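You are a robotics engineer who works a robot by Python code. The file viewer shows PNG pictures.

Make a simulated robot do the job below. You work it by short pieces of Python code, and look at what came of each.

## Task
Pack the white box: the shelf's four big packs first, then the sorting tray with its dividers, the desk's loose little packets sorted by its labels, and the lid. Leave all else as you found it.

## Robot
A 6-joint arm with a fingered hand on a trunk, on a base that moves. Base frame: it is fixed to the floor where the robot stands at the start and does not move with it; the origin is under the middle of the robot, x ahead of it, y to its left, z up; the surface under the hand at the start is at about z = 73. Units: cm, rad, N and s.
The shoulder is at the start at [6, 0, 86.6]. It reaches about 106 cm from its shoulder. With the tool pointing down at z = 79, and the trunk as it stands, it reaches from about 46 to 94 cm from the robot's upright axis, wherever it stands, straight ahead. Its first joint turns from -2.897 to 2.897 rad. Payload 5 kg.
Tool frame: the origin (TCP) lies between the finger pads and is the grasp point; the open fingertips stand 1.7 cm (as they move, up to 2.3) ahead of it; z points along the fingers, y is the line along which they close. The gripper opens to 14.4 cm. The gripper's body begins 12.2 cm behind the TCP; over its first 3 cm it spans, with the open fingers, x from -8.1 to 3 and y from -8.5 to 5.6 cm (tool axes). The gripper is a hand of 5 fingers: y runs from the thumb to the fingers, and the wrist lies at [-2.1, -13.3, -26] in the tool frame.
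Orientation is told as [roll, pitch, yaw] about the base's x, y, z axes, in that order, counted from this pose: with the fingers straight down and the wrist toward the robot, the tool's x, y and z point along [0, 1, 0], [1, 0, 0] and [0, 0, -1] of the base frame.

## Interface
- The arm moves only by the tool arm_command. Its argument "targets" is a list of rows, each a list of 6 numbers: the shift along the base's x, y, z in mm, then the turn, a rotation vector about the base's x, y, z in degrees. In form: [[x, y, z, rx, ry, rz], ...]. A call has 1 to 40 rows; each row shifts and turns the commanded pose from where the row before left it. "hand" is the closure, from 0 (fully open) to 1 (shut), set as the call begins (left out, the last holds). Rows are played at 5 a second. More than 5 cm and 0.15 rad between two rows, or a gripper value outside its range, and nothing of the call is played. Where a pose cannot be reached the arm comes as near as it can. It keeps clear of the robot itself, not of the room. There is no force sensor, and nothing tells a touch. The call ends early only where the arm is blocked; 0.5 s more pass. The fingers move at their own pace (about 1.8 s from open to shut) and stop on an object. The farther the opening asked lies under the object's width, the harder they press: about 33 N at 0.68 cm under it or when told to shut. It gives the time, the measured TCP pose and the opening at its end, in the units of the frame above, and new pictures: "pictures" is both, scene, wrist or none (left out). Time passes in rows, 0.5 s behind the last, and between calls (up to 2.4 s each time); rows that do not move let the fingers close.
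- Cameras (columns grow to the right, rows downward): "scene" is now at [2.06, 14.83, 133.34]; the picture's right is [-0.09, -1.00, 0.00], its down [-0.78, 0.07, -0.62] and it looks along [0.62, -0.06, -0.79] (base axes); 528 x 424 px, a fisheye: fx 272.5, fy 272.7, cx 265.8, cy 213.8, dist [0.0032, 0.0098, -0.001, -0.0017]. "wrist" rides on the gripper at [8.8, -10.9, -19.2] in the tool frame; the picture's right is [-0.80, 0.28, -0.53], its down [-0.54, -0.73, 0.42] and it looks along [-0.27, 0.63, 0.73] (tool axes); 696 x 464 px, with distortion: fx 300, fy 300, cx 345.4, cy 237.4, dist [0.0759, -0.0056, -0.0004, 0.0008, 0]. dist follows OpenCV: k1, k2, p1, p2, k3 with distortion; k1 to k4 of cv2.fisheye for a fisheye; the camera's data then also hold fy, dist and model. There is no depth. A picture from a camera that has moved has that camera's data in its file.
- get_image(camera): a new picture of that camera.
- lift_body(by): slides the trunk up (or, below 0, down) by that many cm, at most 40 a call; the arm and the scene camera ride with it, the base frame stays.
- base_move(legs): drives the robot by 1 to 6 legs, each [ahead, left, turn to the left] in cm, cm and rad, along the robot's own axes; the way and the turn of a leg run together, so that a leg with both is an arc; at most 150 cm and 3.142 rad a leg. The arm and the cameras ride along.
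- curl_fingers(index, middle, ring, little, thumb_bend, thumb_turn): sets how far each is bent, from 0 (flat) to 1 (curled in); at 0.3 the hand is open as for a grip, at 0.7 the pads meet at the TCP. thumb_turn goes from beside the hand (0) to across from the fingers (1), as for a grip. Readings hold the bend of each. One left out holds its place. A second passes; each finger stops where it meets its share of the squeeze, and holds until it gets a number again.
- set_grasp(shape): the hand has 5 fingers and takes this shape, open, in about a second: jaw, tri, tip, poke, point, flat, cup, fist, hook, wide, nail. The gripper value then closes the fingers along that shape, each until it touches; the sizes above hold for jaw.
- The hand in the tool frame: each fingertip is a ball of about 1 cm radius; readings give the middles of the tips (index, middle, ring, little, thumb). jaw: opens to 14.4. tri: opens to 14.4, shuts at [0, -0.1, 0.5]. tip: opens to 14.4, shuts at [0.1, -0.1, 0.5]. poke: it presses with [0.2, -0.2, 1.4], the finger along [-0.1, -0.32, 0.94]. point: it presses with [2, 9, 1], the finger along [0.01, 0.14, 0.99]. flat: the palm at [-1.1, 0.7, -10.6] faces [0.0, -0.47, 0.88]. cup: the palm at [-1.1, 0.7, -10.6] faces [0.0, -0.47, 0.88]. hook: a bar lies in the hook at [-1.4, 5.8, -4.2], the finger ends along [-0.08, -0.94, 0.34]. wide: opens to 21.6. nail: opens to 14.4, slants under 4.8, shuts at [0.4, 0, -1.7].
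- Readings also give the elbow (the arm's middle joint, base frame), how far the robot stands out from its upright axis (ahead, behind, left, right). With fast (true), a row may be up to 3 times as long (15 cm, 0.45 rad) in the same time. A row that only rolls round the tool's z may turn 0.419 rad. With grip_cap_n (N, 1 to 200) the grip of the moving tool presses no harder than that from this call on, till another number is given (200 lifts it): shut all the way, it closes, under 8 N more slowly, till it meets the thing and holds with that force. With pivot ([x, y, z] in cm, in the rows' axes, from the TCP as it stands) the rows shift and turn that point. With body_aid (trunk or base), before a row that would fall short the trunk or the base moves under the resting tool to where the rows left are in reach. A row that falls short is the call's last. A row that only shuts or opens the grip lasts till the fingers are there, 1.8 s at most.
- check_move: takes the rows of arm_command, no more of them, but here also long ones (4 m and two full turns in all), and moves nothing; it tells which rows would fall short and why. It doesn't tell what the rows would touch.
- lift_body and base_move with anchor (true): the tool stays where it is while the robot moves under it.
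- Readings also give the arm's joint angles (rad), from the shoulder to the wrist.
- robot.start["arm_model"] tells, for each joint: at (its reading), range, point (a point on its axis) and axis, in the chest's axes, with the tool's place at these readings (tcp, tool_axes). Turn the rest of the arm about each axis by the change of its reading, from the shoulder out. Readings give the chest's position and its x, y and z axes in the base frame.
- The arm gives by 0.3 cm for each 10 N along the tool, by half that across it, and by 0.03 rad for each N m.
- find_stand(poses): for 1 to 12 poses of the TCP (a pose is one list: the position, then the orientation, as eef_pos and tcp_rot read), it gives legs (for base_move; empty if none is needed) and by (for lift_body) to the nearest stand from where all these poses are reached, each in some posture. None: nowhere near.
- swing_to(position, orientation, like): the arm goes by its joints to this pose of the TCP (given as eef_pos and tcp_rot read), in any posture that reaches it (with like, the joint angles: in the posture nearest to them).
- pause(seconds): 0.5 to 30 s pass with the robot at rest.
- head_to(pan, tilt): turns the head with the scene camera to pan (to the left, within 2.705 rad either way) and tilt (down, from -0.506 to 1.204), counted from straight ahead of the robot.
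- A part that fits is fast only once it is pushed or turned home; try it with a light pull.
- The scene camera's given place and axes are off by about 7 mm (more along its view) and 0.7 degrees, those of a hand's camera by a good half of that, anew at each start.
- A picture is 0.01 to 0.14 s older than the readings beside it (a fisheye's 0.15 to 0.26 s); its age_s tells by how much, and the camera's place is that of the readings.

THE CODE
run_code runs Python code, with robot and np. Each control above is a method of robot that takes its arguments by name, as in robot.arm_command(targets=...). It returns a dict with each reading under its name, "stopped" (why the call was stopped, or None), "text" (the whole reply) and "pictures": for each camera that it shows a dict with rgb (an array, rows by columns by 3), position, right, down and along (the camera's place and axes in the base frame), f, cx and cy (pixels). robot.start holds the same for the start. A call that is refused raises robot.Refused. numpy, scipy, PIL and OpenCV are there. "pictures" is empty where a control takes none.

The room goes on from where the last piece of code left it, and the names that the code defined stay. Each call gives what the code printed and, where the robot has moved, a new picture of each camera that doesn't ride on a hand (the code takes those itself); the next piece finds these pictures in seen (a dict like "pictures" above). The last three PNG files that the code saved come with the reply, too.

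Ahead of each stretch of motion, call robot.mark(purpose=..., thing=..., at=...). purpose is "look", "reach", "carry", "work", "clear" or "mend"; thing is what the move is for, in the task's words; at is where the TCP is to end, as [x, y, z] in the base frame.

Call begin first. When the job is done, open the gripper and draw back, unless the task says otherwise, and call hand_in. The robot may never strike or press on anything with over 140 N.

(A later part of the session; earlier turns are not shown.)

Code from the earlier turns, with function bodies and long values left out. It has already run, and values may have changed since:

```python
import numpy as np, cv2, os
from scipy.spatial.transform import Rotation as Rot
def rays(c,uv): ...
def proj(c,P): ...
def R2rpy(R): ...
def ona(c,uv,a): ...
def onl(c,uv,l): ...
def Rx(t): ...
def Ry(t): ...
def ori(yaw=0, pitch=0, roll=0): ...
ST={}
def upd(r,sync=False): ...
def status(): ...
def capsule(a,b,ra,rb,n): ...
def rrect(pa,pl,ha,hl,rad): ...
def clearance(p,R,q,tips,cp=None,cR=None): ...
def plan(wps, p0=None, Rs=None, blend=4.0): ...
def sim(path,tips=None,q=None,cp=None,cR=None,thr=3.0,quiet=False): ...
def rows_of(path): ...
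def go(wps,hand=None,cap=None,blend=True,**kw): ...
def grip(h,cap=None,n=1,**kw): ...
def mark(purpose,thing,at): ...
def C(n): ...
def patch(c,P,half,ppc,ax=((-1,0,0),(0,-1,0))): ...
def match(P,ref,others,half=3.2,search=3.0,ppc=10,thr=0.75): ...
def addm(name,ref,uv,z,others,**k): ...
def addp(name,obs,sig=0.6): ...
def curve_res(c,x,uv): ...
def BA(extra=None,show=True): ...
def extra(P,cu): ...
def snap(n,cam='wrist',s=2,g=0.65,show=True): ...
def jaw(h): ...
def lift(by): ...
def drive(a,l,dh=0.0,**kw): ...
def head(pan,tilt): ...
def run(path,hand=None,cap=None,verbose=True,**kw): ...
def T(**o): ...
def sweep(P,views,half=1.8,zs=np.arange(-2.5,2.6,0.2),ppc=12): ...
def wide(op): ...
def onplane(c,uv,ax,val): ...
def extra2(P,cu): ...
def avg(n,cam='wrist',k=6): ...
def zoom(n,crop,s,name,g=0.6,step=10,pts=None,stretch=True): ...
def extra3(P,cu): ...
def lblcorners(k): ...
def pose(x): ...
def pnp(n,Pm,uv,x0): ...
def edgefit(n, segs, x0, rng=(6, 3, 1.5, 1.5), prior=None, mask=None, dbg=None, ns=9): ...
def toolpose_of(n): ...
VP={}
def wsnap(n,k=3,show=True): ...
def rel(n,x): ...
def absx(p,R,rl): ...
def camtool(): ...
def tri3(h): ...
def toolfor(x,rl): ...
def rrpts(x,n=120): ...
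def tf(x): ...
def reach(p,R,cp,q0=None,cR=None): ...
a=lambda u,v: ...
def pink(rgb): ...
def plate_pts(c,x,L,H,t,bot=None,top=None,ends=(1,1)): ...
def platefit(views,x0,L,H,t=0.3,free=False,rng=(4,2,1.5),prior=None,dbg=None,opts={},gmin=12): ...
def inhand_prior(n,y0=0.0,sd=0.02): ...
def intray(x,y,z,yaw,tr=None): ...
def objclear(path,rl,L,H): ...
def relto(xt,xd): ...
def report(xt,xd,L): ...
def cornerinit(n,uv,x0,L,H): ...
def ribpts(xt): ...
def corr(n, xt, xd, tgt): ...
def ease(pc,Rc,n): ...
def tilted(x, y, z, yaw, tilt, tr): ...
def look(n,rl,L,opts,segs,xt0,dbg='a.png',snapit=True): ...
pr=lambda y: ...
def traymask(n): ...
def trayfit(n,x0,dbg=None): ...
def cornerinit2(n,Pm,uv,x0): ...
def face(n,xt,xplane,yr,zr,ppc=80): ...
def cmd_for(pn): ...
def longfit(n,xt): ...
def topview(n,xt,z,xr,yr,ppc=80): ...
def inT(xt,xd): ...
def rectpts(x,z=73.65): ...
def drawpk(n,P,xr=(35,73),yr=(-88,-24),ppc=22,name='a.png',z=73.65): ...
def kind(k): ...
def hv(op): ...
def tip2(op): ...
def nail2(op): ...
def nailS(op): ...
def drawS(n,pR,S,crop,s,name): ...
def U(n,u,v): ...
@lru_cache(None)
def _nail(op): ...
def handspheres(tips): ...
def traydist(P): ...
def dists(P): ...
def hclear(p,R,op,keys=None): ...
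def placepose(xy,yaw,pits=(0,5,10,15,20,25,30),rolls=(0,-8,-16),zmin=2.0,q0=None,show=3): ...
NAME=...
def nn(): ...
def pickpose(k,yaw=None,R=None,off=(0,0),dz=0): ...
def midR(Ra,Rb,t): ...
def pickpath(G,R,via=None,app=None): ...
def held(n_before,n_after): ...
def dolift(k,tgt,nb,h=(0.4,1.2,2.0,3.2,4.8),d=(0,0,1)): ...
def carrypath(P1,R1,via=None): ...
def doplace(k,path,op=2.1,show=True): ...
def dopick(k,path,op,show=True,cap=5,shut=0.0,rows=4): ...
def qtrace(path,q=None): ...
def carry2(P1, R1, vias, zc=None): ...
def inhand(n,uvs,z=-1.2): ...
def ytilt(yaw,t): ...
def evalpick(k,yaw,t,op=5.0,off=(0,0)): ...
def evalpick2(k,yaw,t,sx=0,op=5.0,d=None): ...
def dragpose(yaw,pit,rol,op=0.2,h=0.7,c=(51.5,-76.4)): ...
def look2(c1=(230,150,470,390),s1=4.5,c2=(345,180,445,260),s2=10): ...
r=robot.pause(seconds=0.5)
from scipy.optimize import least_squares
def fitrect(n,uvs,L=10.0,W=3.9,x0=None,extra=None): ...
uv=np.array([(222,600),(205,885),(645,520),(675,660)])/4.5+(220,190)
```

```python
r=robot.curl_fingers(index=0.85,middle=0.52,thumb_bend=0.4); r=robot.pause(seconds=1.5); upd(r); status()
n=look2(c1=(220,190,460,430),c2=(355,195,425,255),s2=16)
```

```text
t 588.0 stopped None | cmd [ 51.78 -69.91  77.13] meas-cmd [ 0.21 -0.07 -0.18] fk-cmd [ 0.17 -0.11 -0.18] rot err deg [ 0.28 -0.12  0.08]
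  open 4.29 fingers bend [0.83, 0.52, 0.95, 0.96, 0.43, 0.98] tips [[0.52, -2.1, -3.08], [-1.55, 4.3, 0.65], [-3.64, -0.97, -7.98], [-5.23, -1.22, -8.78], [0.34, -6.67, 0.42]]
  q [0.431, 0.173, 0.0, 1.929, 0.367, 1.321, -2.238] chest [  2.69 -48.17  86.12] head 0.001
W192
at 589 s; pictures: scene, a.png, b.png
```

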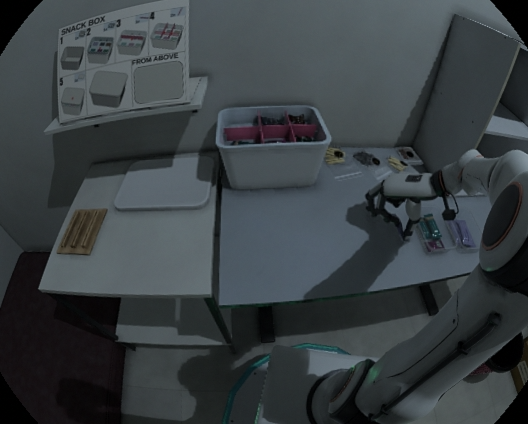

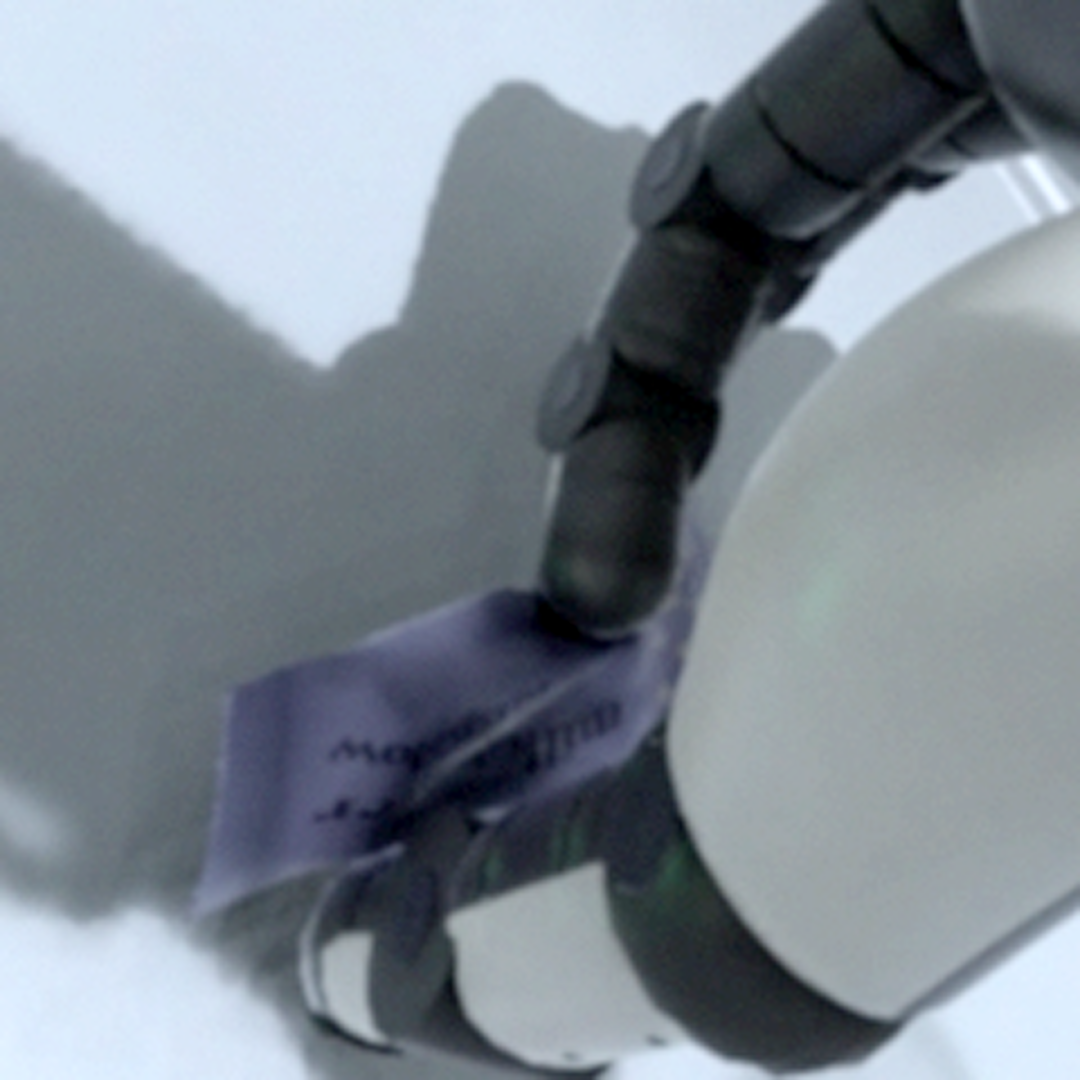

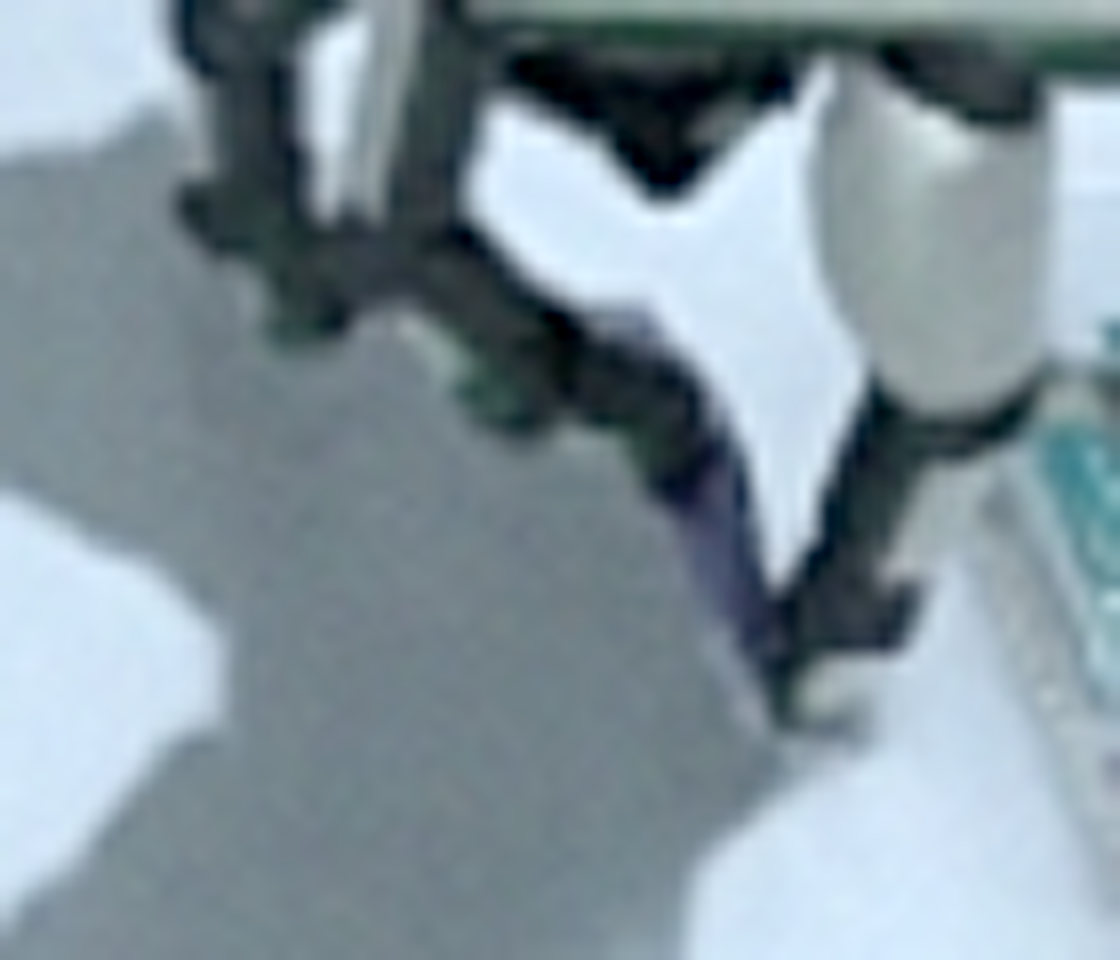

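```python
r=robot.curl_fingers(middle=0.82,thumb_bend=0.62); r=robot.pause(seconds=2.0); upd(r); status()
n=look2(c1=(220,190,460,430),c2=(355,195,425,255),s2=16)
```

```text
t 592.1 stopped None | cmd [ 51.78 -69.91  77.13] meas-cmd [ 0.21 -0.07 -0.18] fk-cmd [ 0.17 -0.11 -0.18] rot err deg [ 0.28 -0.12  0.08]
  open 3.04 fingers bend [0.85, 0.8, 0.95, 0.96, 0.59, 0.98] tips [[0.64, -2.11, -3.59], [-1.43, -1.27, -2.37], [-3.64, -0.97, -7.98], [-5.23, -1.22, -8.78], [0.65, -3.74, 0.67]]
  q [0.431, 0.173, 0.0, 1.929, 0.367, 1.321, -2.238] chest [  2.69 -48.17  86.12] head 0.001
W193
at 593 s; pictures: scene, a.png, b.png
```

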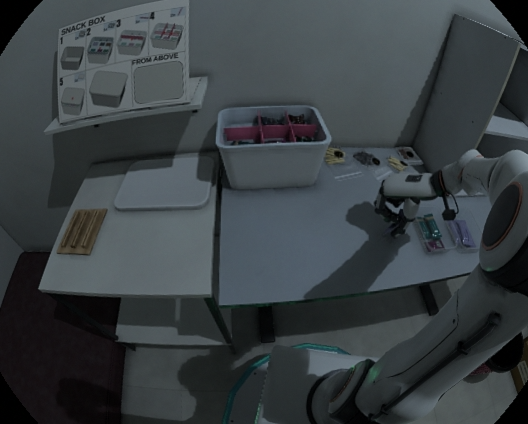

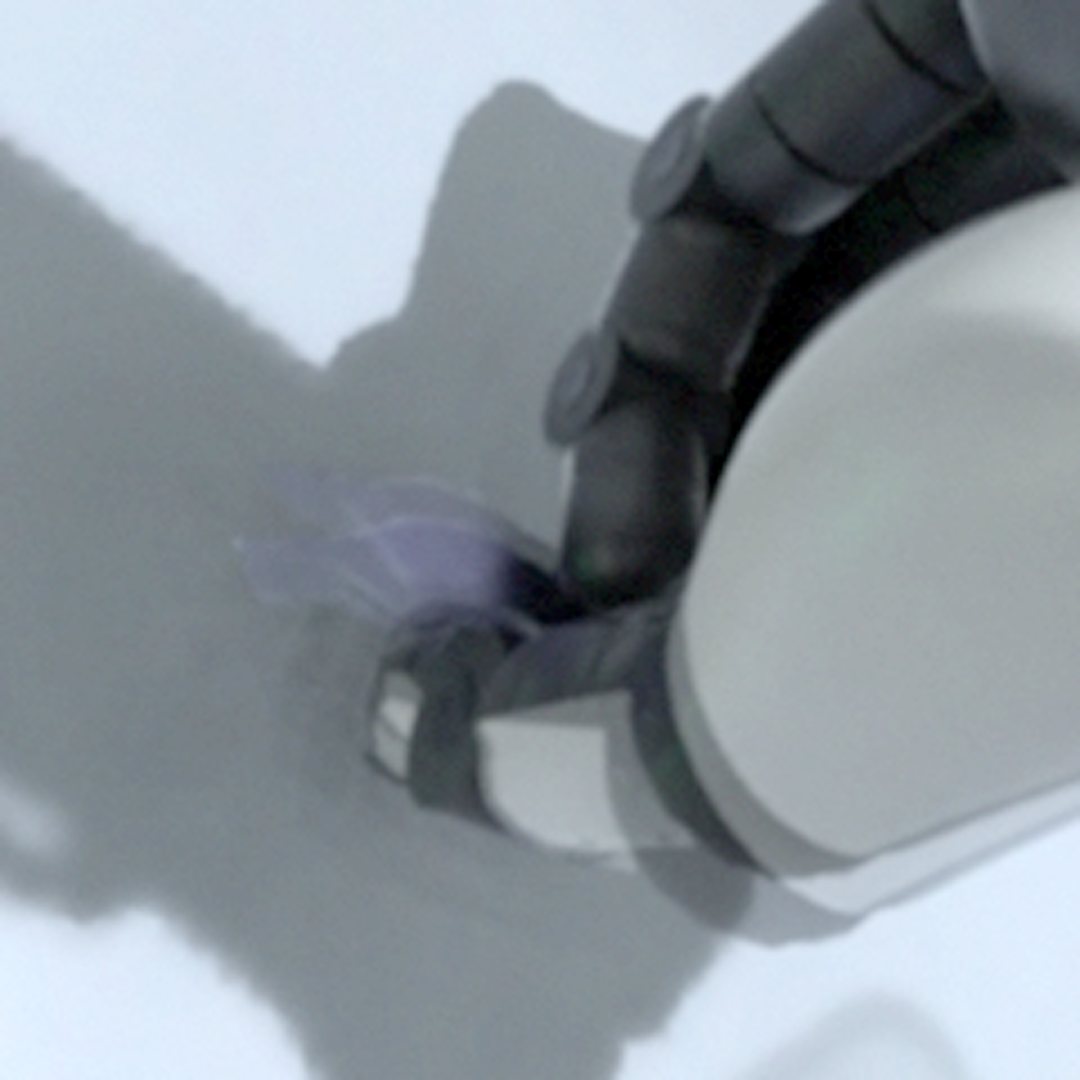

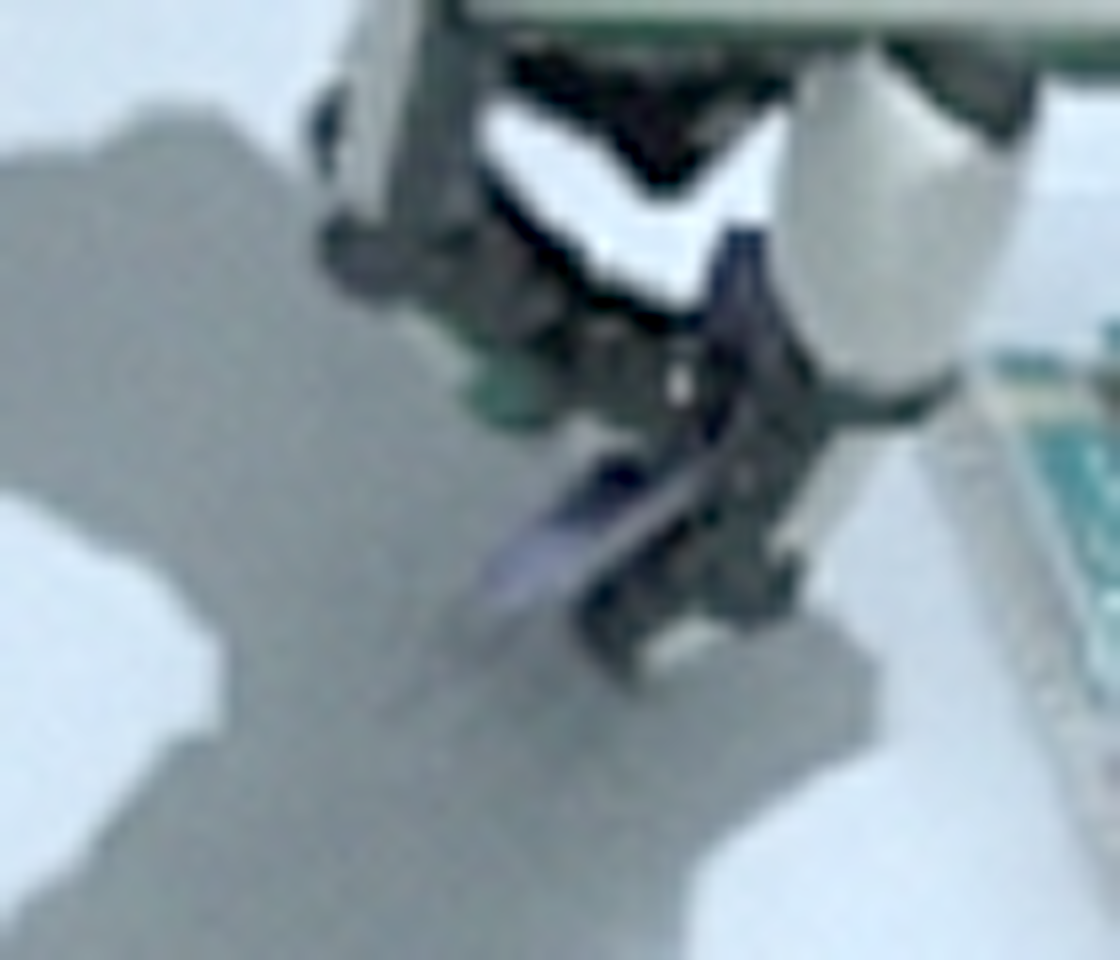

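```python
r=robot.pause(seconds=0.5); upd(r); status()
n=look2(c1=(250,210,430,390),s1=6,c2=(365,195,425,250),s2=18)
```

```text
t 593.9 stopped None | cmd [ 51.78 -69.91  77.13] meas-cmd [ 0.21 -0.07 -0.18] fk-cmd [ 0.17 -0.11 -0.18] rot err deg [ 0.28 -0.12  0.08]
  open 3.25 fingers bend [0.85, 0.82, 0.95, 0.96, 0.37, 1.0] tips [[0.63, -2.23, -3.73], [-1.4, -1.56, -2.94], [-3.64, -0.97, -7.98], [-5.23, -1.22, -8.78], [1.06, -3.98, 0.61]]
  q [0.431, 0.173, 0.0, 1.929, 0.367, 1.321, -2.238] chest [  2.69 -48.17  86.12] head 0.001
W194
at 594 s; pictures: scene, a.png, b.png
```

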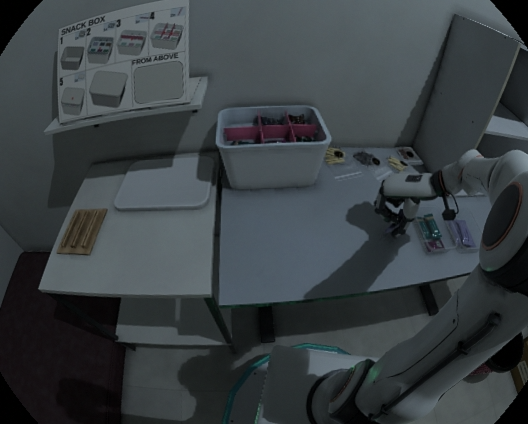

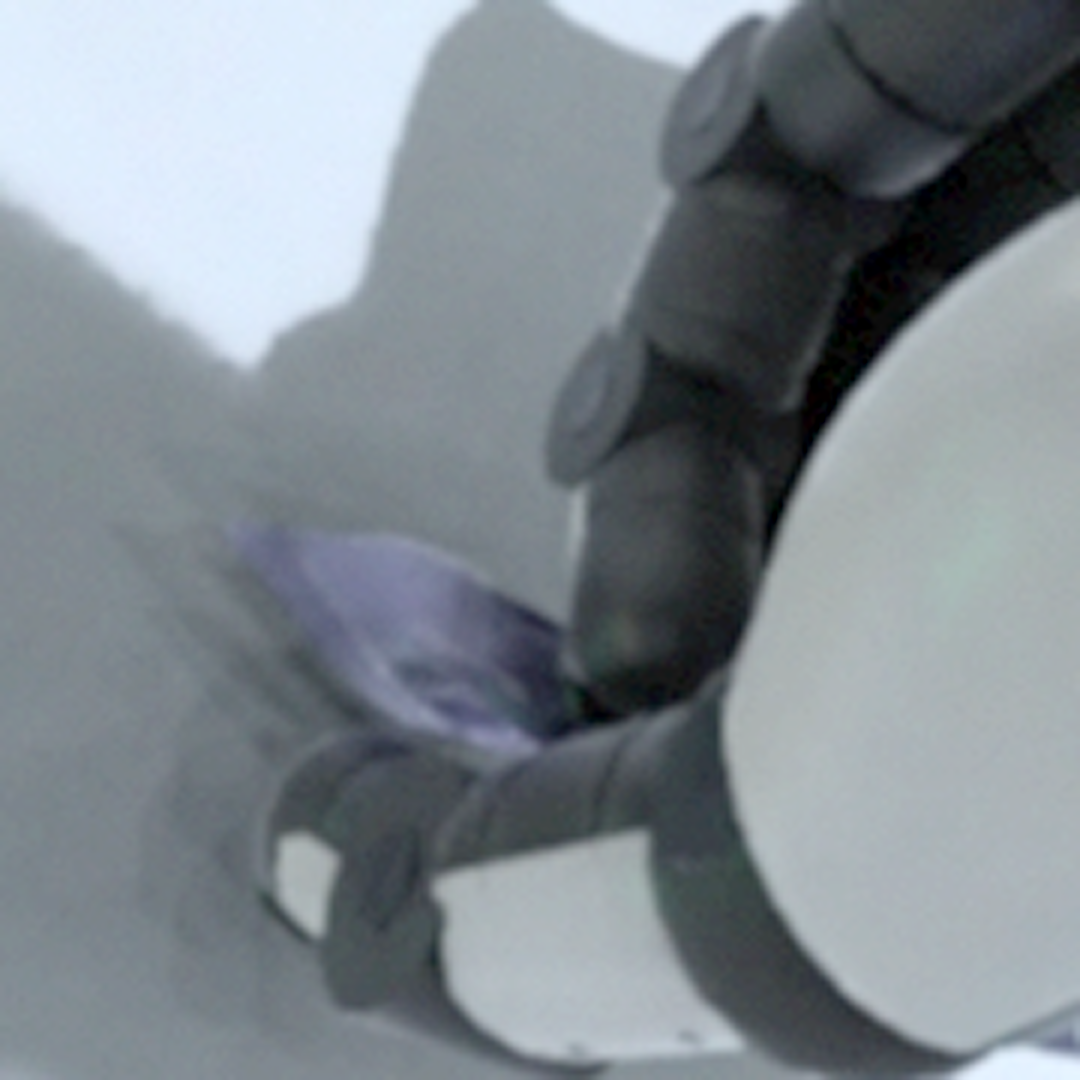

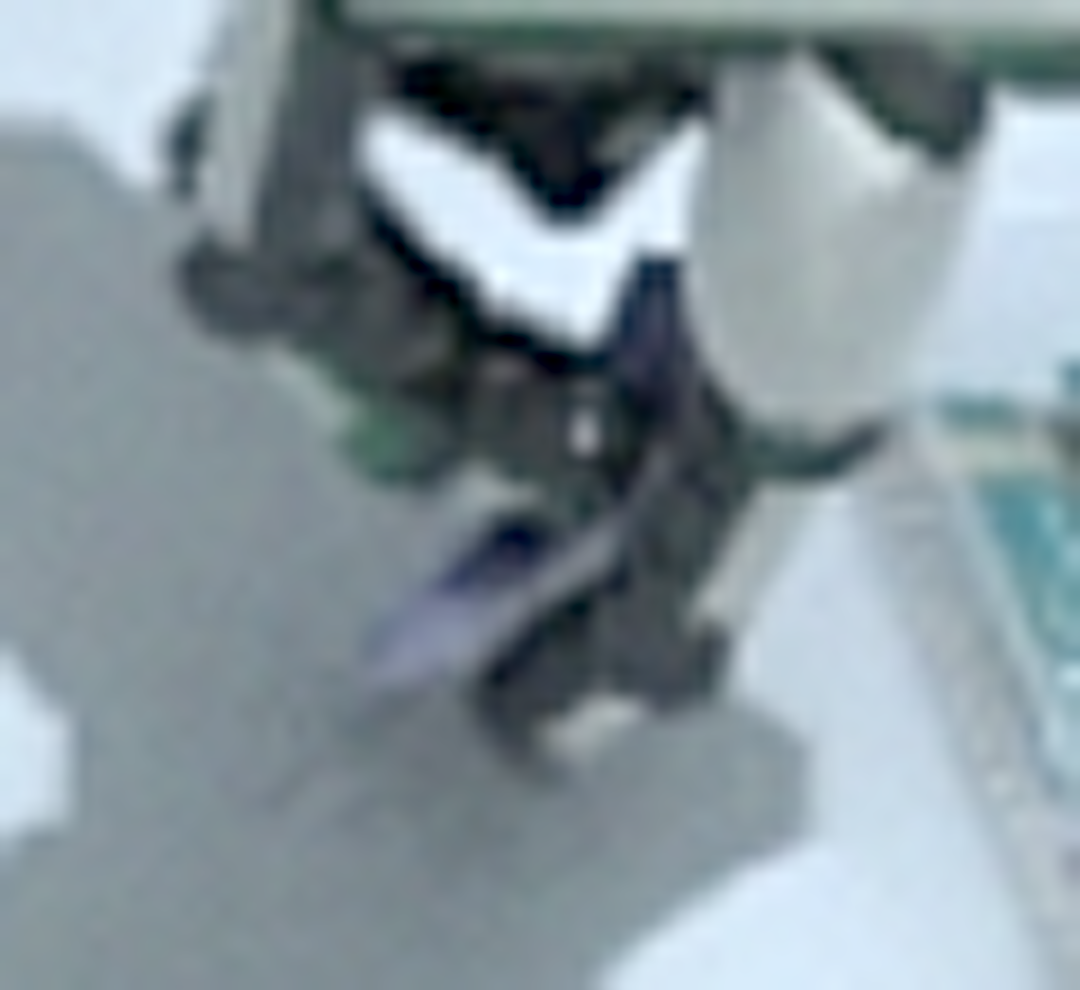

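```python
r=robot.curl_fingers(index=1.0,middle=0.84,thumb_bend=0.78); r=robot.pause(seconds=3.0); upd(r); status()
n=look2(c1=(250,200,450,400),s1=5.5,c2=(365,195,425,250),s2=18)
```

```text
t 598.3 stopped None | cmd [ 51.78 -69.91  77.13] meas-cmd [ 0.21 -0.07 -0.18] fk-cmd [ 0.17 -0.11 -0.18] rot err deg [ 0.28 -0.12  0.08]
  open 3.9 fingers bend [0.86, 0.84, 0.95, 0.96, 0.34, 0.99] tips [[0.71, -1.2, -4.38], [-1.38, -1.66, -3.5], [-3.64, -0.97, -7.98], [-5.23, -1.22, -8.78], [1.34, -2.3, 0.75]]
  q [0.431, 0.173, 0.0, 1.929, 0.367, 1.321, -2.238] chest [  2.69 -48.17  86.12] head 0.001
W195
at 599 s; pictures: scene, a.png, b.png
```

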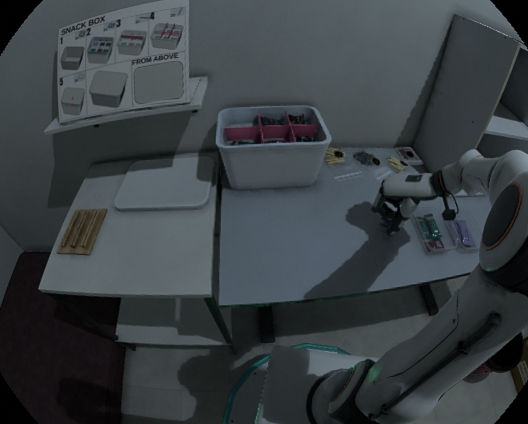

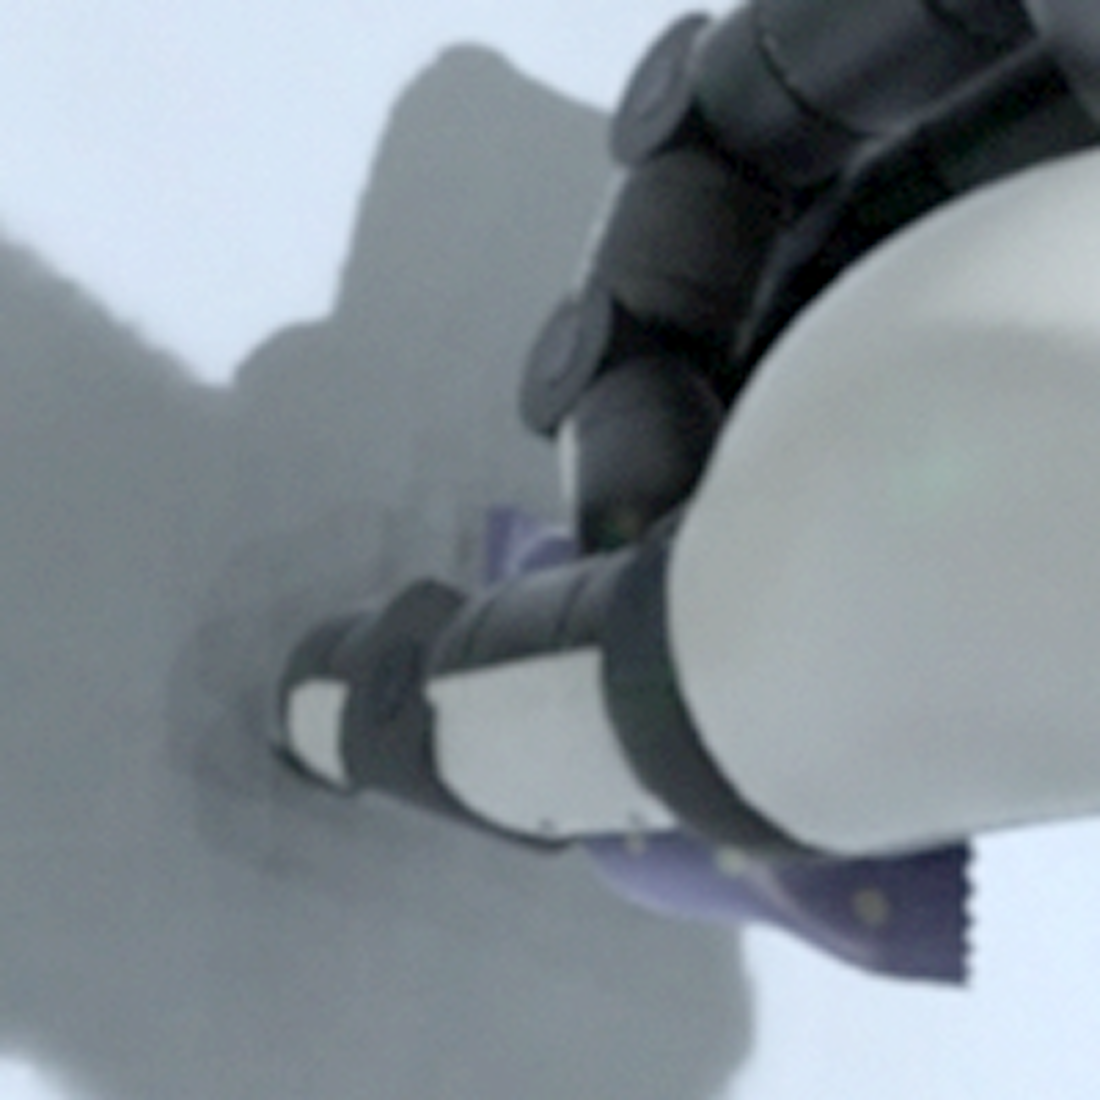

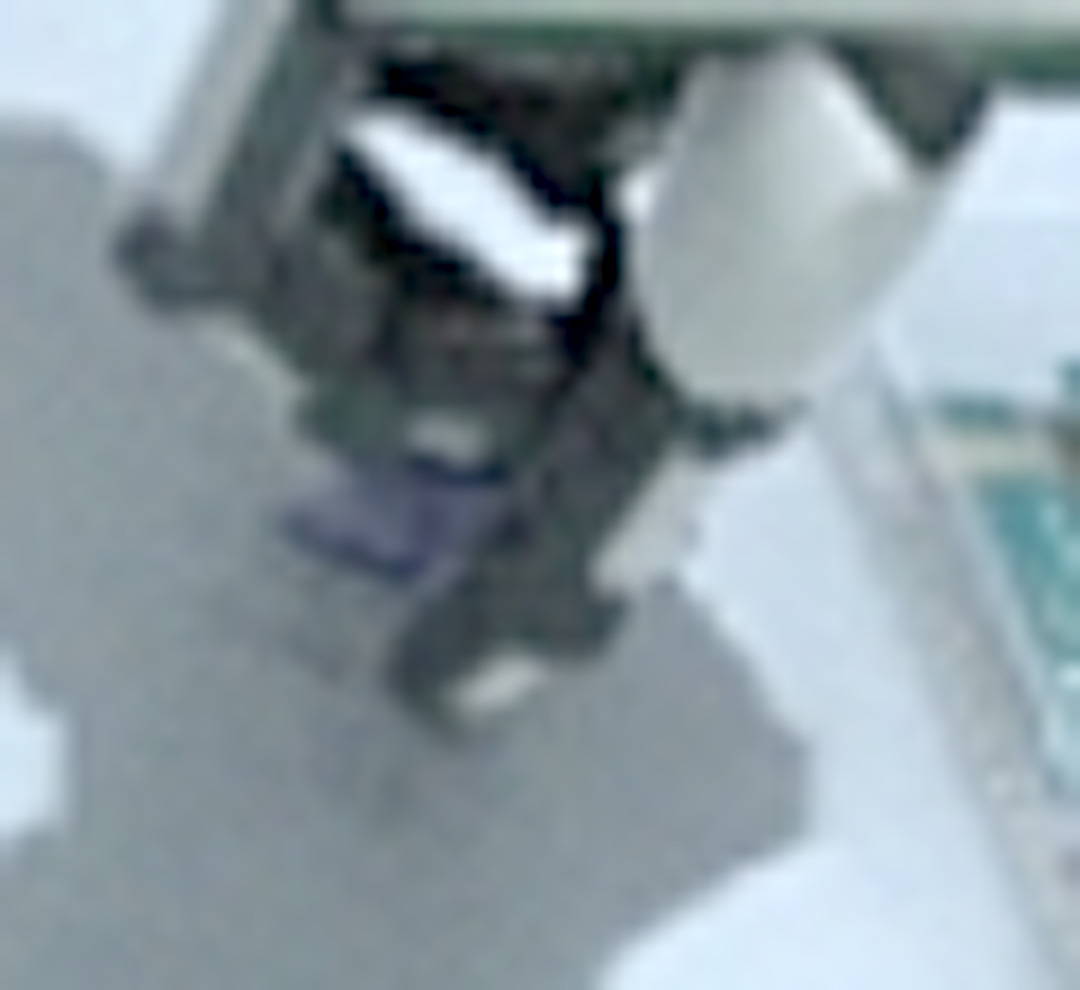

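```python
r=robot.curl_fingers(index=0.45); upd(r); status(); r=robot.pause(seconds=1.5); upd(r); status()
n=look2(c1=(240,170,460,400),s1=4.7,c2=(350,190,425,255),s2=15)
```

```text
t 599.9 stopped None | cmd [ 51.78 -69.91  77.13] meas-cmd [ 0.21 -0.07 -0.18] fk-cmd [ 0.17 -0.11 -0.18] rot err deg [ 0.28 -0.12  0.08]
  open 2.81 fingers bend [0.8, 0.83, 0.95, 0.96, 0.77, 1.0] tips [[0.83, -0.14, -3.17], [-1.38, -1.66, -3.5], [-3.64, -0.97, -7.98], [-5.23, -1.22, -8.78], [1.37, -1.88, 0.79]]
  q [0.431, 0.173, 0.0, 1.929, 0.367, 1.321, -2.238] chest [  2.69 -48.17  86.12] head 0.001
t 601.5 stopped None | cmd [ 51.78 -69.91  77.13] meas-cmd [ 0.21 -0.07 -0.18] fk-cmd [ 0.17 -0.11 -0.18] rot err deg [ 0.28 -0.12  0.08]
  open 2.81 fingers bend [0.72, 0.83, 0.95, 0.96, 0.78, 0.99] tips [[0.88, 2.19, -1.52], [-1.38, -1.66, -3.5], [-3.64, -0.97, -7.98], [-5.23, -1.22, -8.78], [1.61, -1.53, 0.57]]
  q [0.431, 0.173, 0.0, 1.929, 0.367, 1.321, -2.238] chest [  2.69 -48.17  86.12] head 0.001
W196
at 603 s; pictures: scene, a.png, b.png
```

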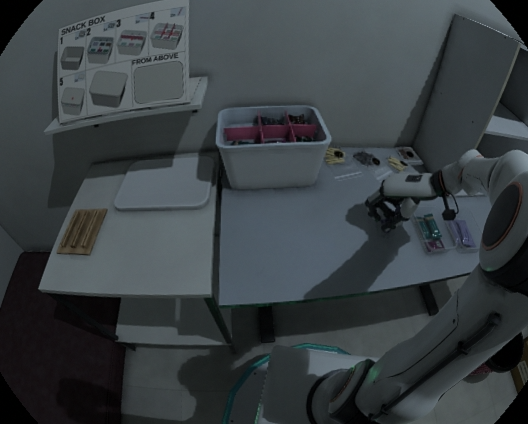

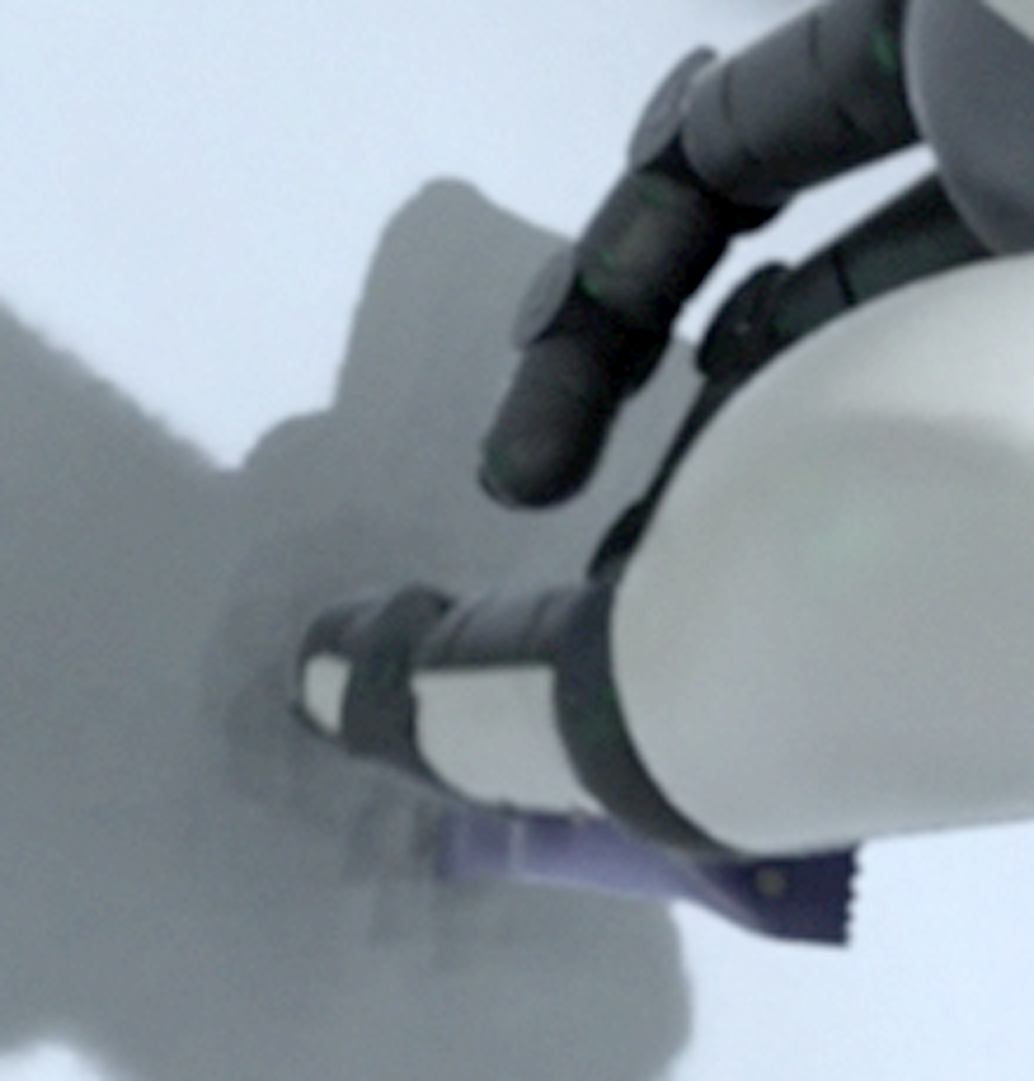

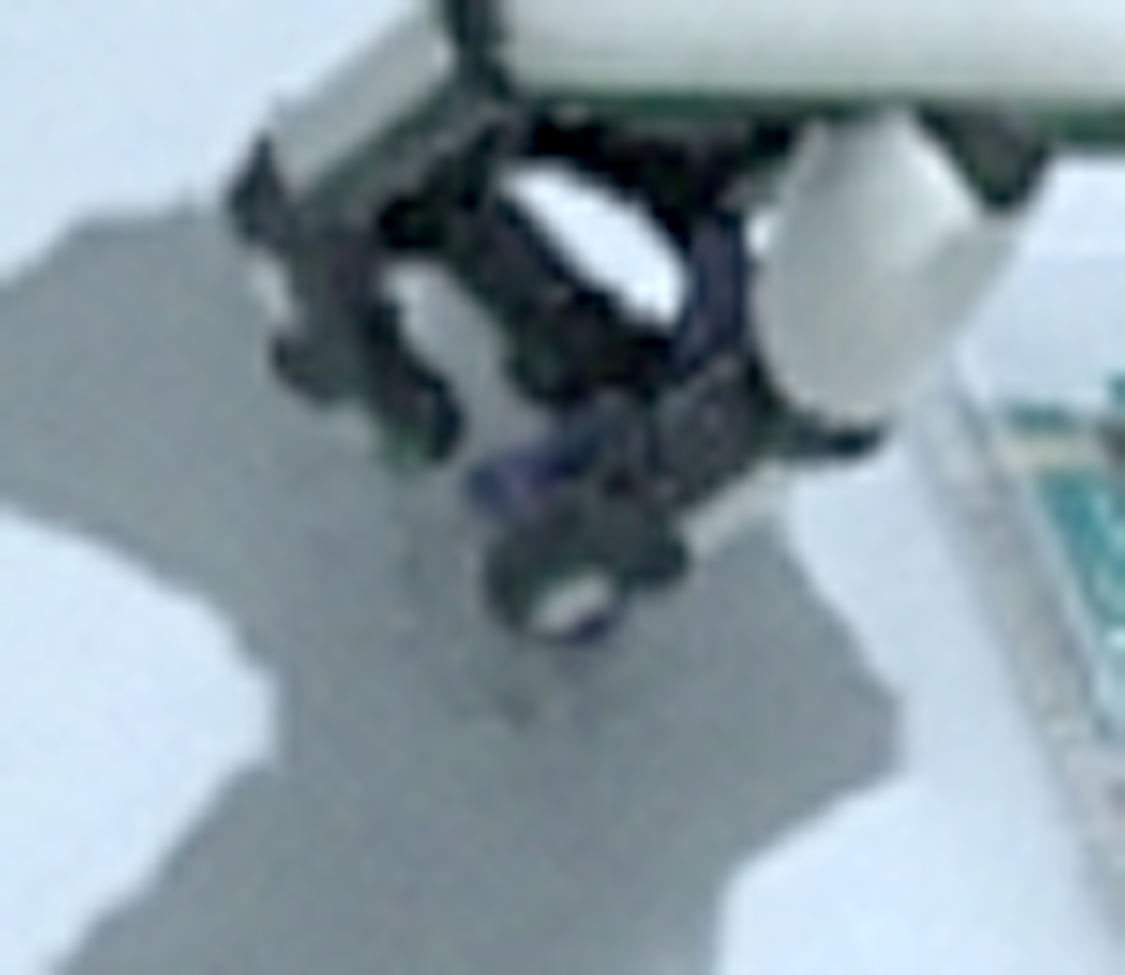

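```python
n=look2(c1=(270,250,450,400),s1=6,c2=(360,190,420,245),s2=18)
p,R=VP[n]
for uv in ((333,345),(333,357),(421,371),(422,352)):
    c=C(n); d=(rays(c,np.array([uv]))@R)[0]; o=R.T@(np.array(c['position'])-p)
    print(uv,[ (o+d*(x-o[0])/d[0]).round(1).tolist() for x in (0,-1,-2)])
```

```text
W197
(333, 345) [[0.0, -3.4, 0.1], [-1.0, -2.6, 2.3], [-2.0, -1.7, 4.4]]
(333, 357) [[0.0, -4.3, -0.4], [-1.0, -3.6, 1.6], [-2.0, -2.9, 3.7]]
(421, 371) [[0.0, -6.0, -8.8], [-1.0, -5.5, -7.6], [-2.0, -4.9, -6.5]]
(422, 352) [[0.0, -5.2, -8.7], [-1.0, -4.6, -7.6], [-2.0, -3.9, -6.4]]
at 604 s; pictures: a.png, b.png
```

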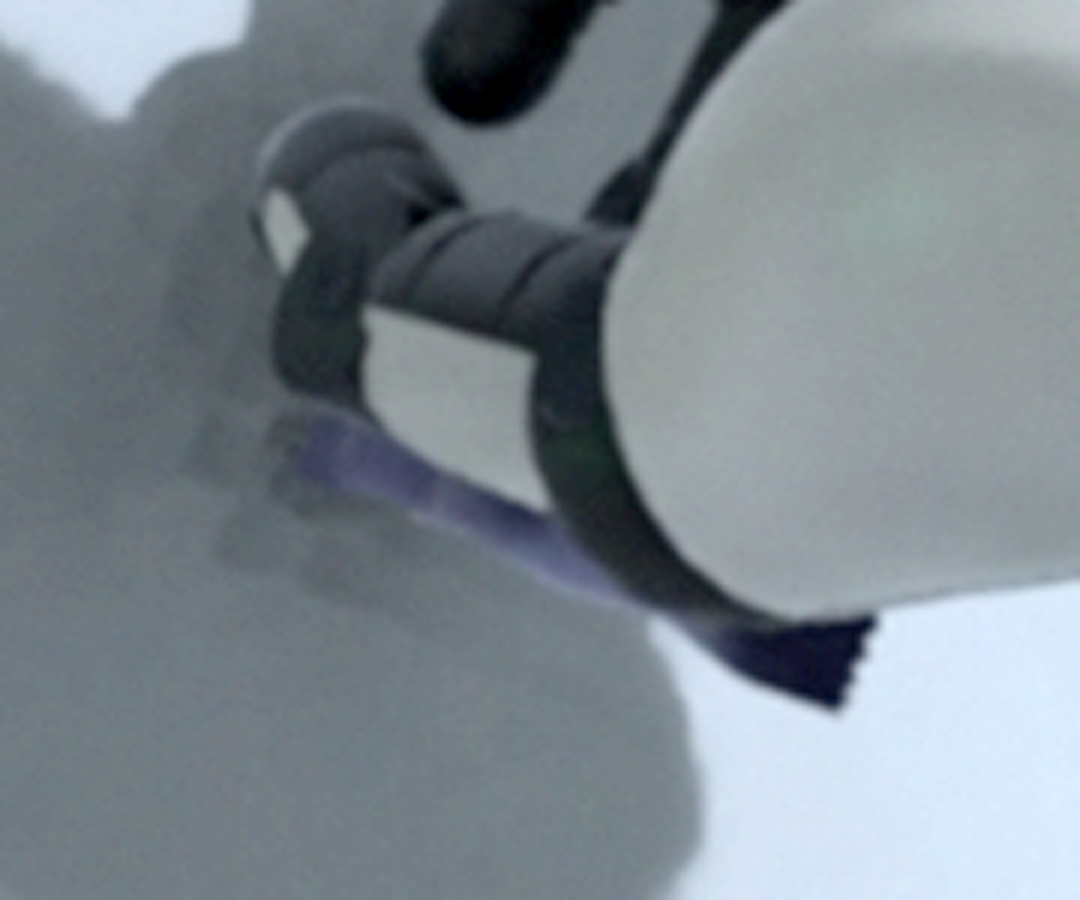

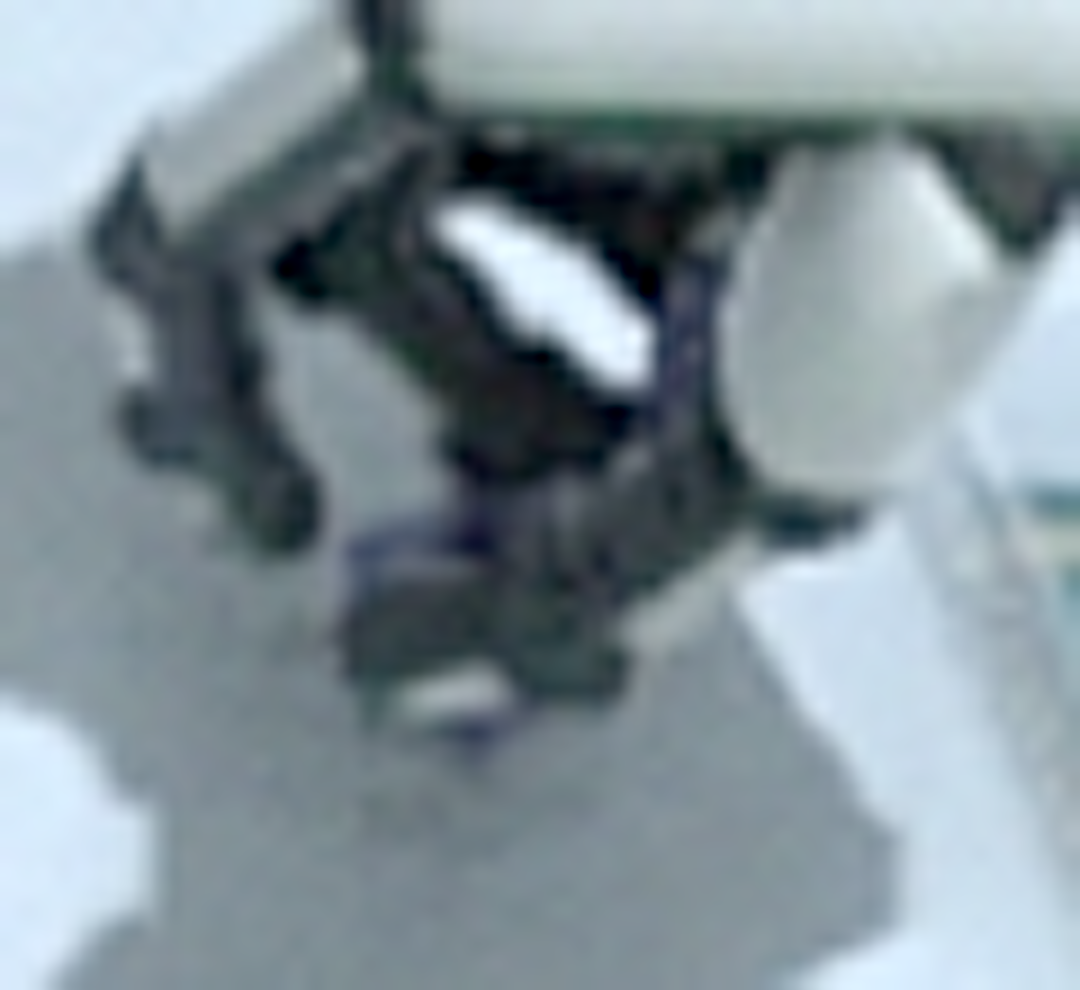

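```python
R=ST['Rc']; Pd=np.array([50.0,-61.5,75.65])
path=plan([((48.6,-60.3,76.6),R,2.5),(Pd,R,0.8)]); sim(path,tri3(0.2))
mark('mend',NAME['milk'],Pd)
run(path,verbose=False); n=nn(); wsnap(n,k=1,show=False)
r=robot.set_grasp(shape='nail'); upd(r); status()
n=look2(c1=(200,150,500,464),s1=3.4,c2=(320,185,425,270),s2=10)
```

```text
rows 9 ikerr 0.00 qend [ 0.3   0.01  2.15  0.46  1.17 -2.14] margin [2.43 1.43 0.38 2.4  1.54 0.76] maxdq 0.06 min|q6| 1.17
   close: [((1.0, 8), ('desk', 'tip0')), ((1.0, 8), ('desk', 'tip1')), ((1.2, 8), ('desk', 'tip4')), ((2.4, 8), ('desk', 'f0')), ((2.4, 8), ('desk', 'f1')), ((2.7, 8), ('desk', 'th'))]
t 607.5 stopped None | cmd [ 50.   -61.5   75.65] meas-cmd [ 0.2  -0.03  0.14] fk-cmd [ 0.13 -0.08 -0.04] rot err deg [ 0.2  -0.2   0.08]
  open 13.04 nail bend [0.31, 0.92, 0.95, 0.96, 0.34, 0.98] tips [[-0.05, 8.08, 0.41], [-1.29, -0.76, -6.3], [-3.64, -0.97, -7.98], [-5.23, -1.22, -8.78], [0.11, -8.1, 0.27]]
  q [0.304, 0.019, 0.0, 2.15, 0.468, 1.169, -2.15] chest [  2.68 -48.14  86.12] head 0.001
W199
at 609 s; pictures: scene, a.png, b.png
```

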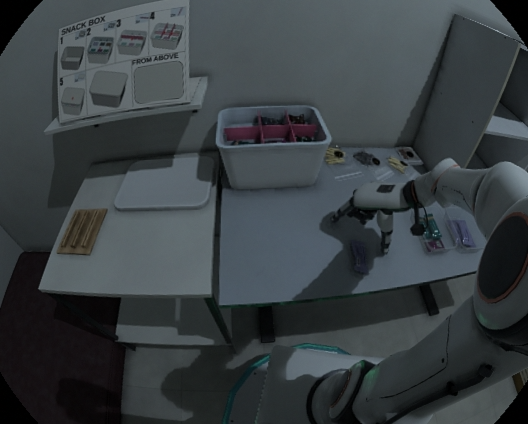

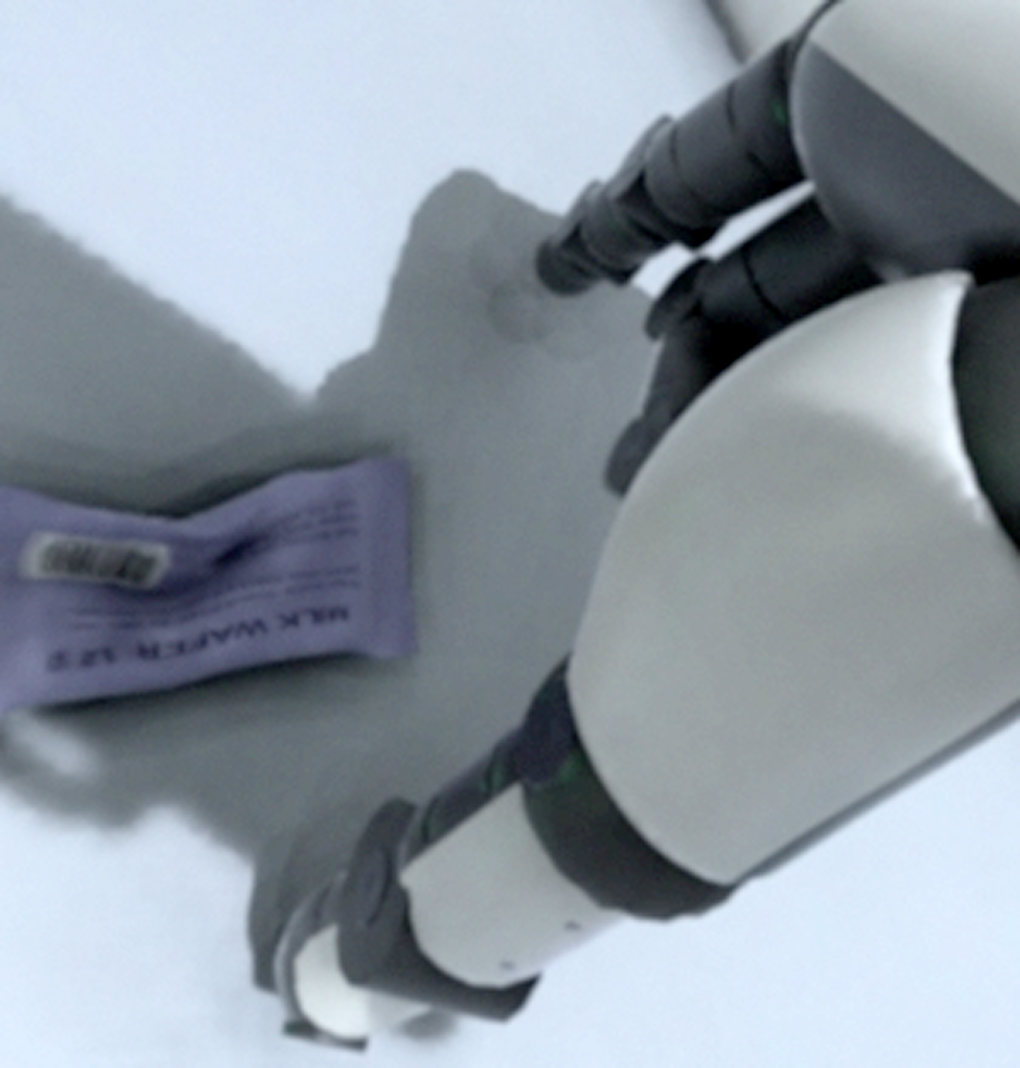

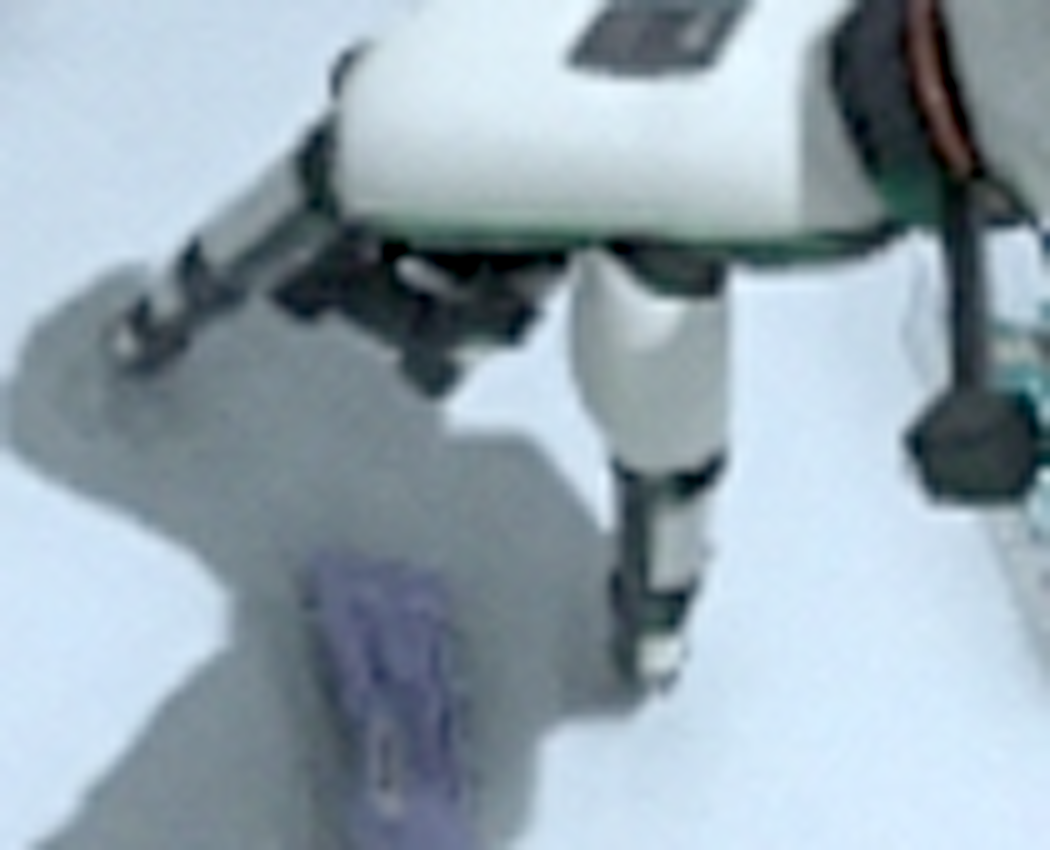

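```python
n=nn(); wsnap(n,k=2,show=False); print(n)
drawpk(n,{},xr=(34,54),yr=(-70,-50),ppc=45,z=73.8)
```

```text
W200
at 611 s; pictures: a.png
```

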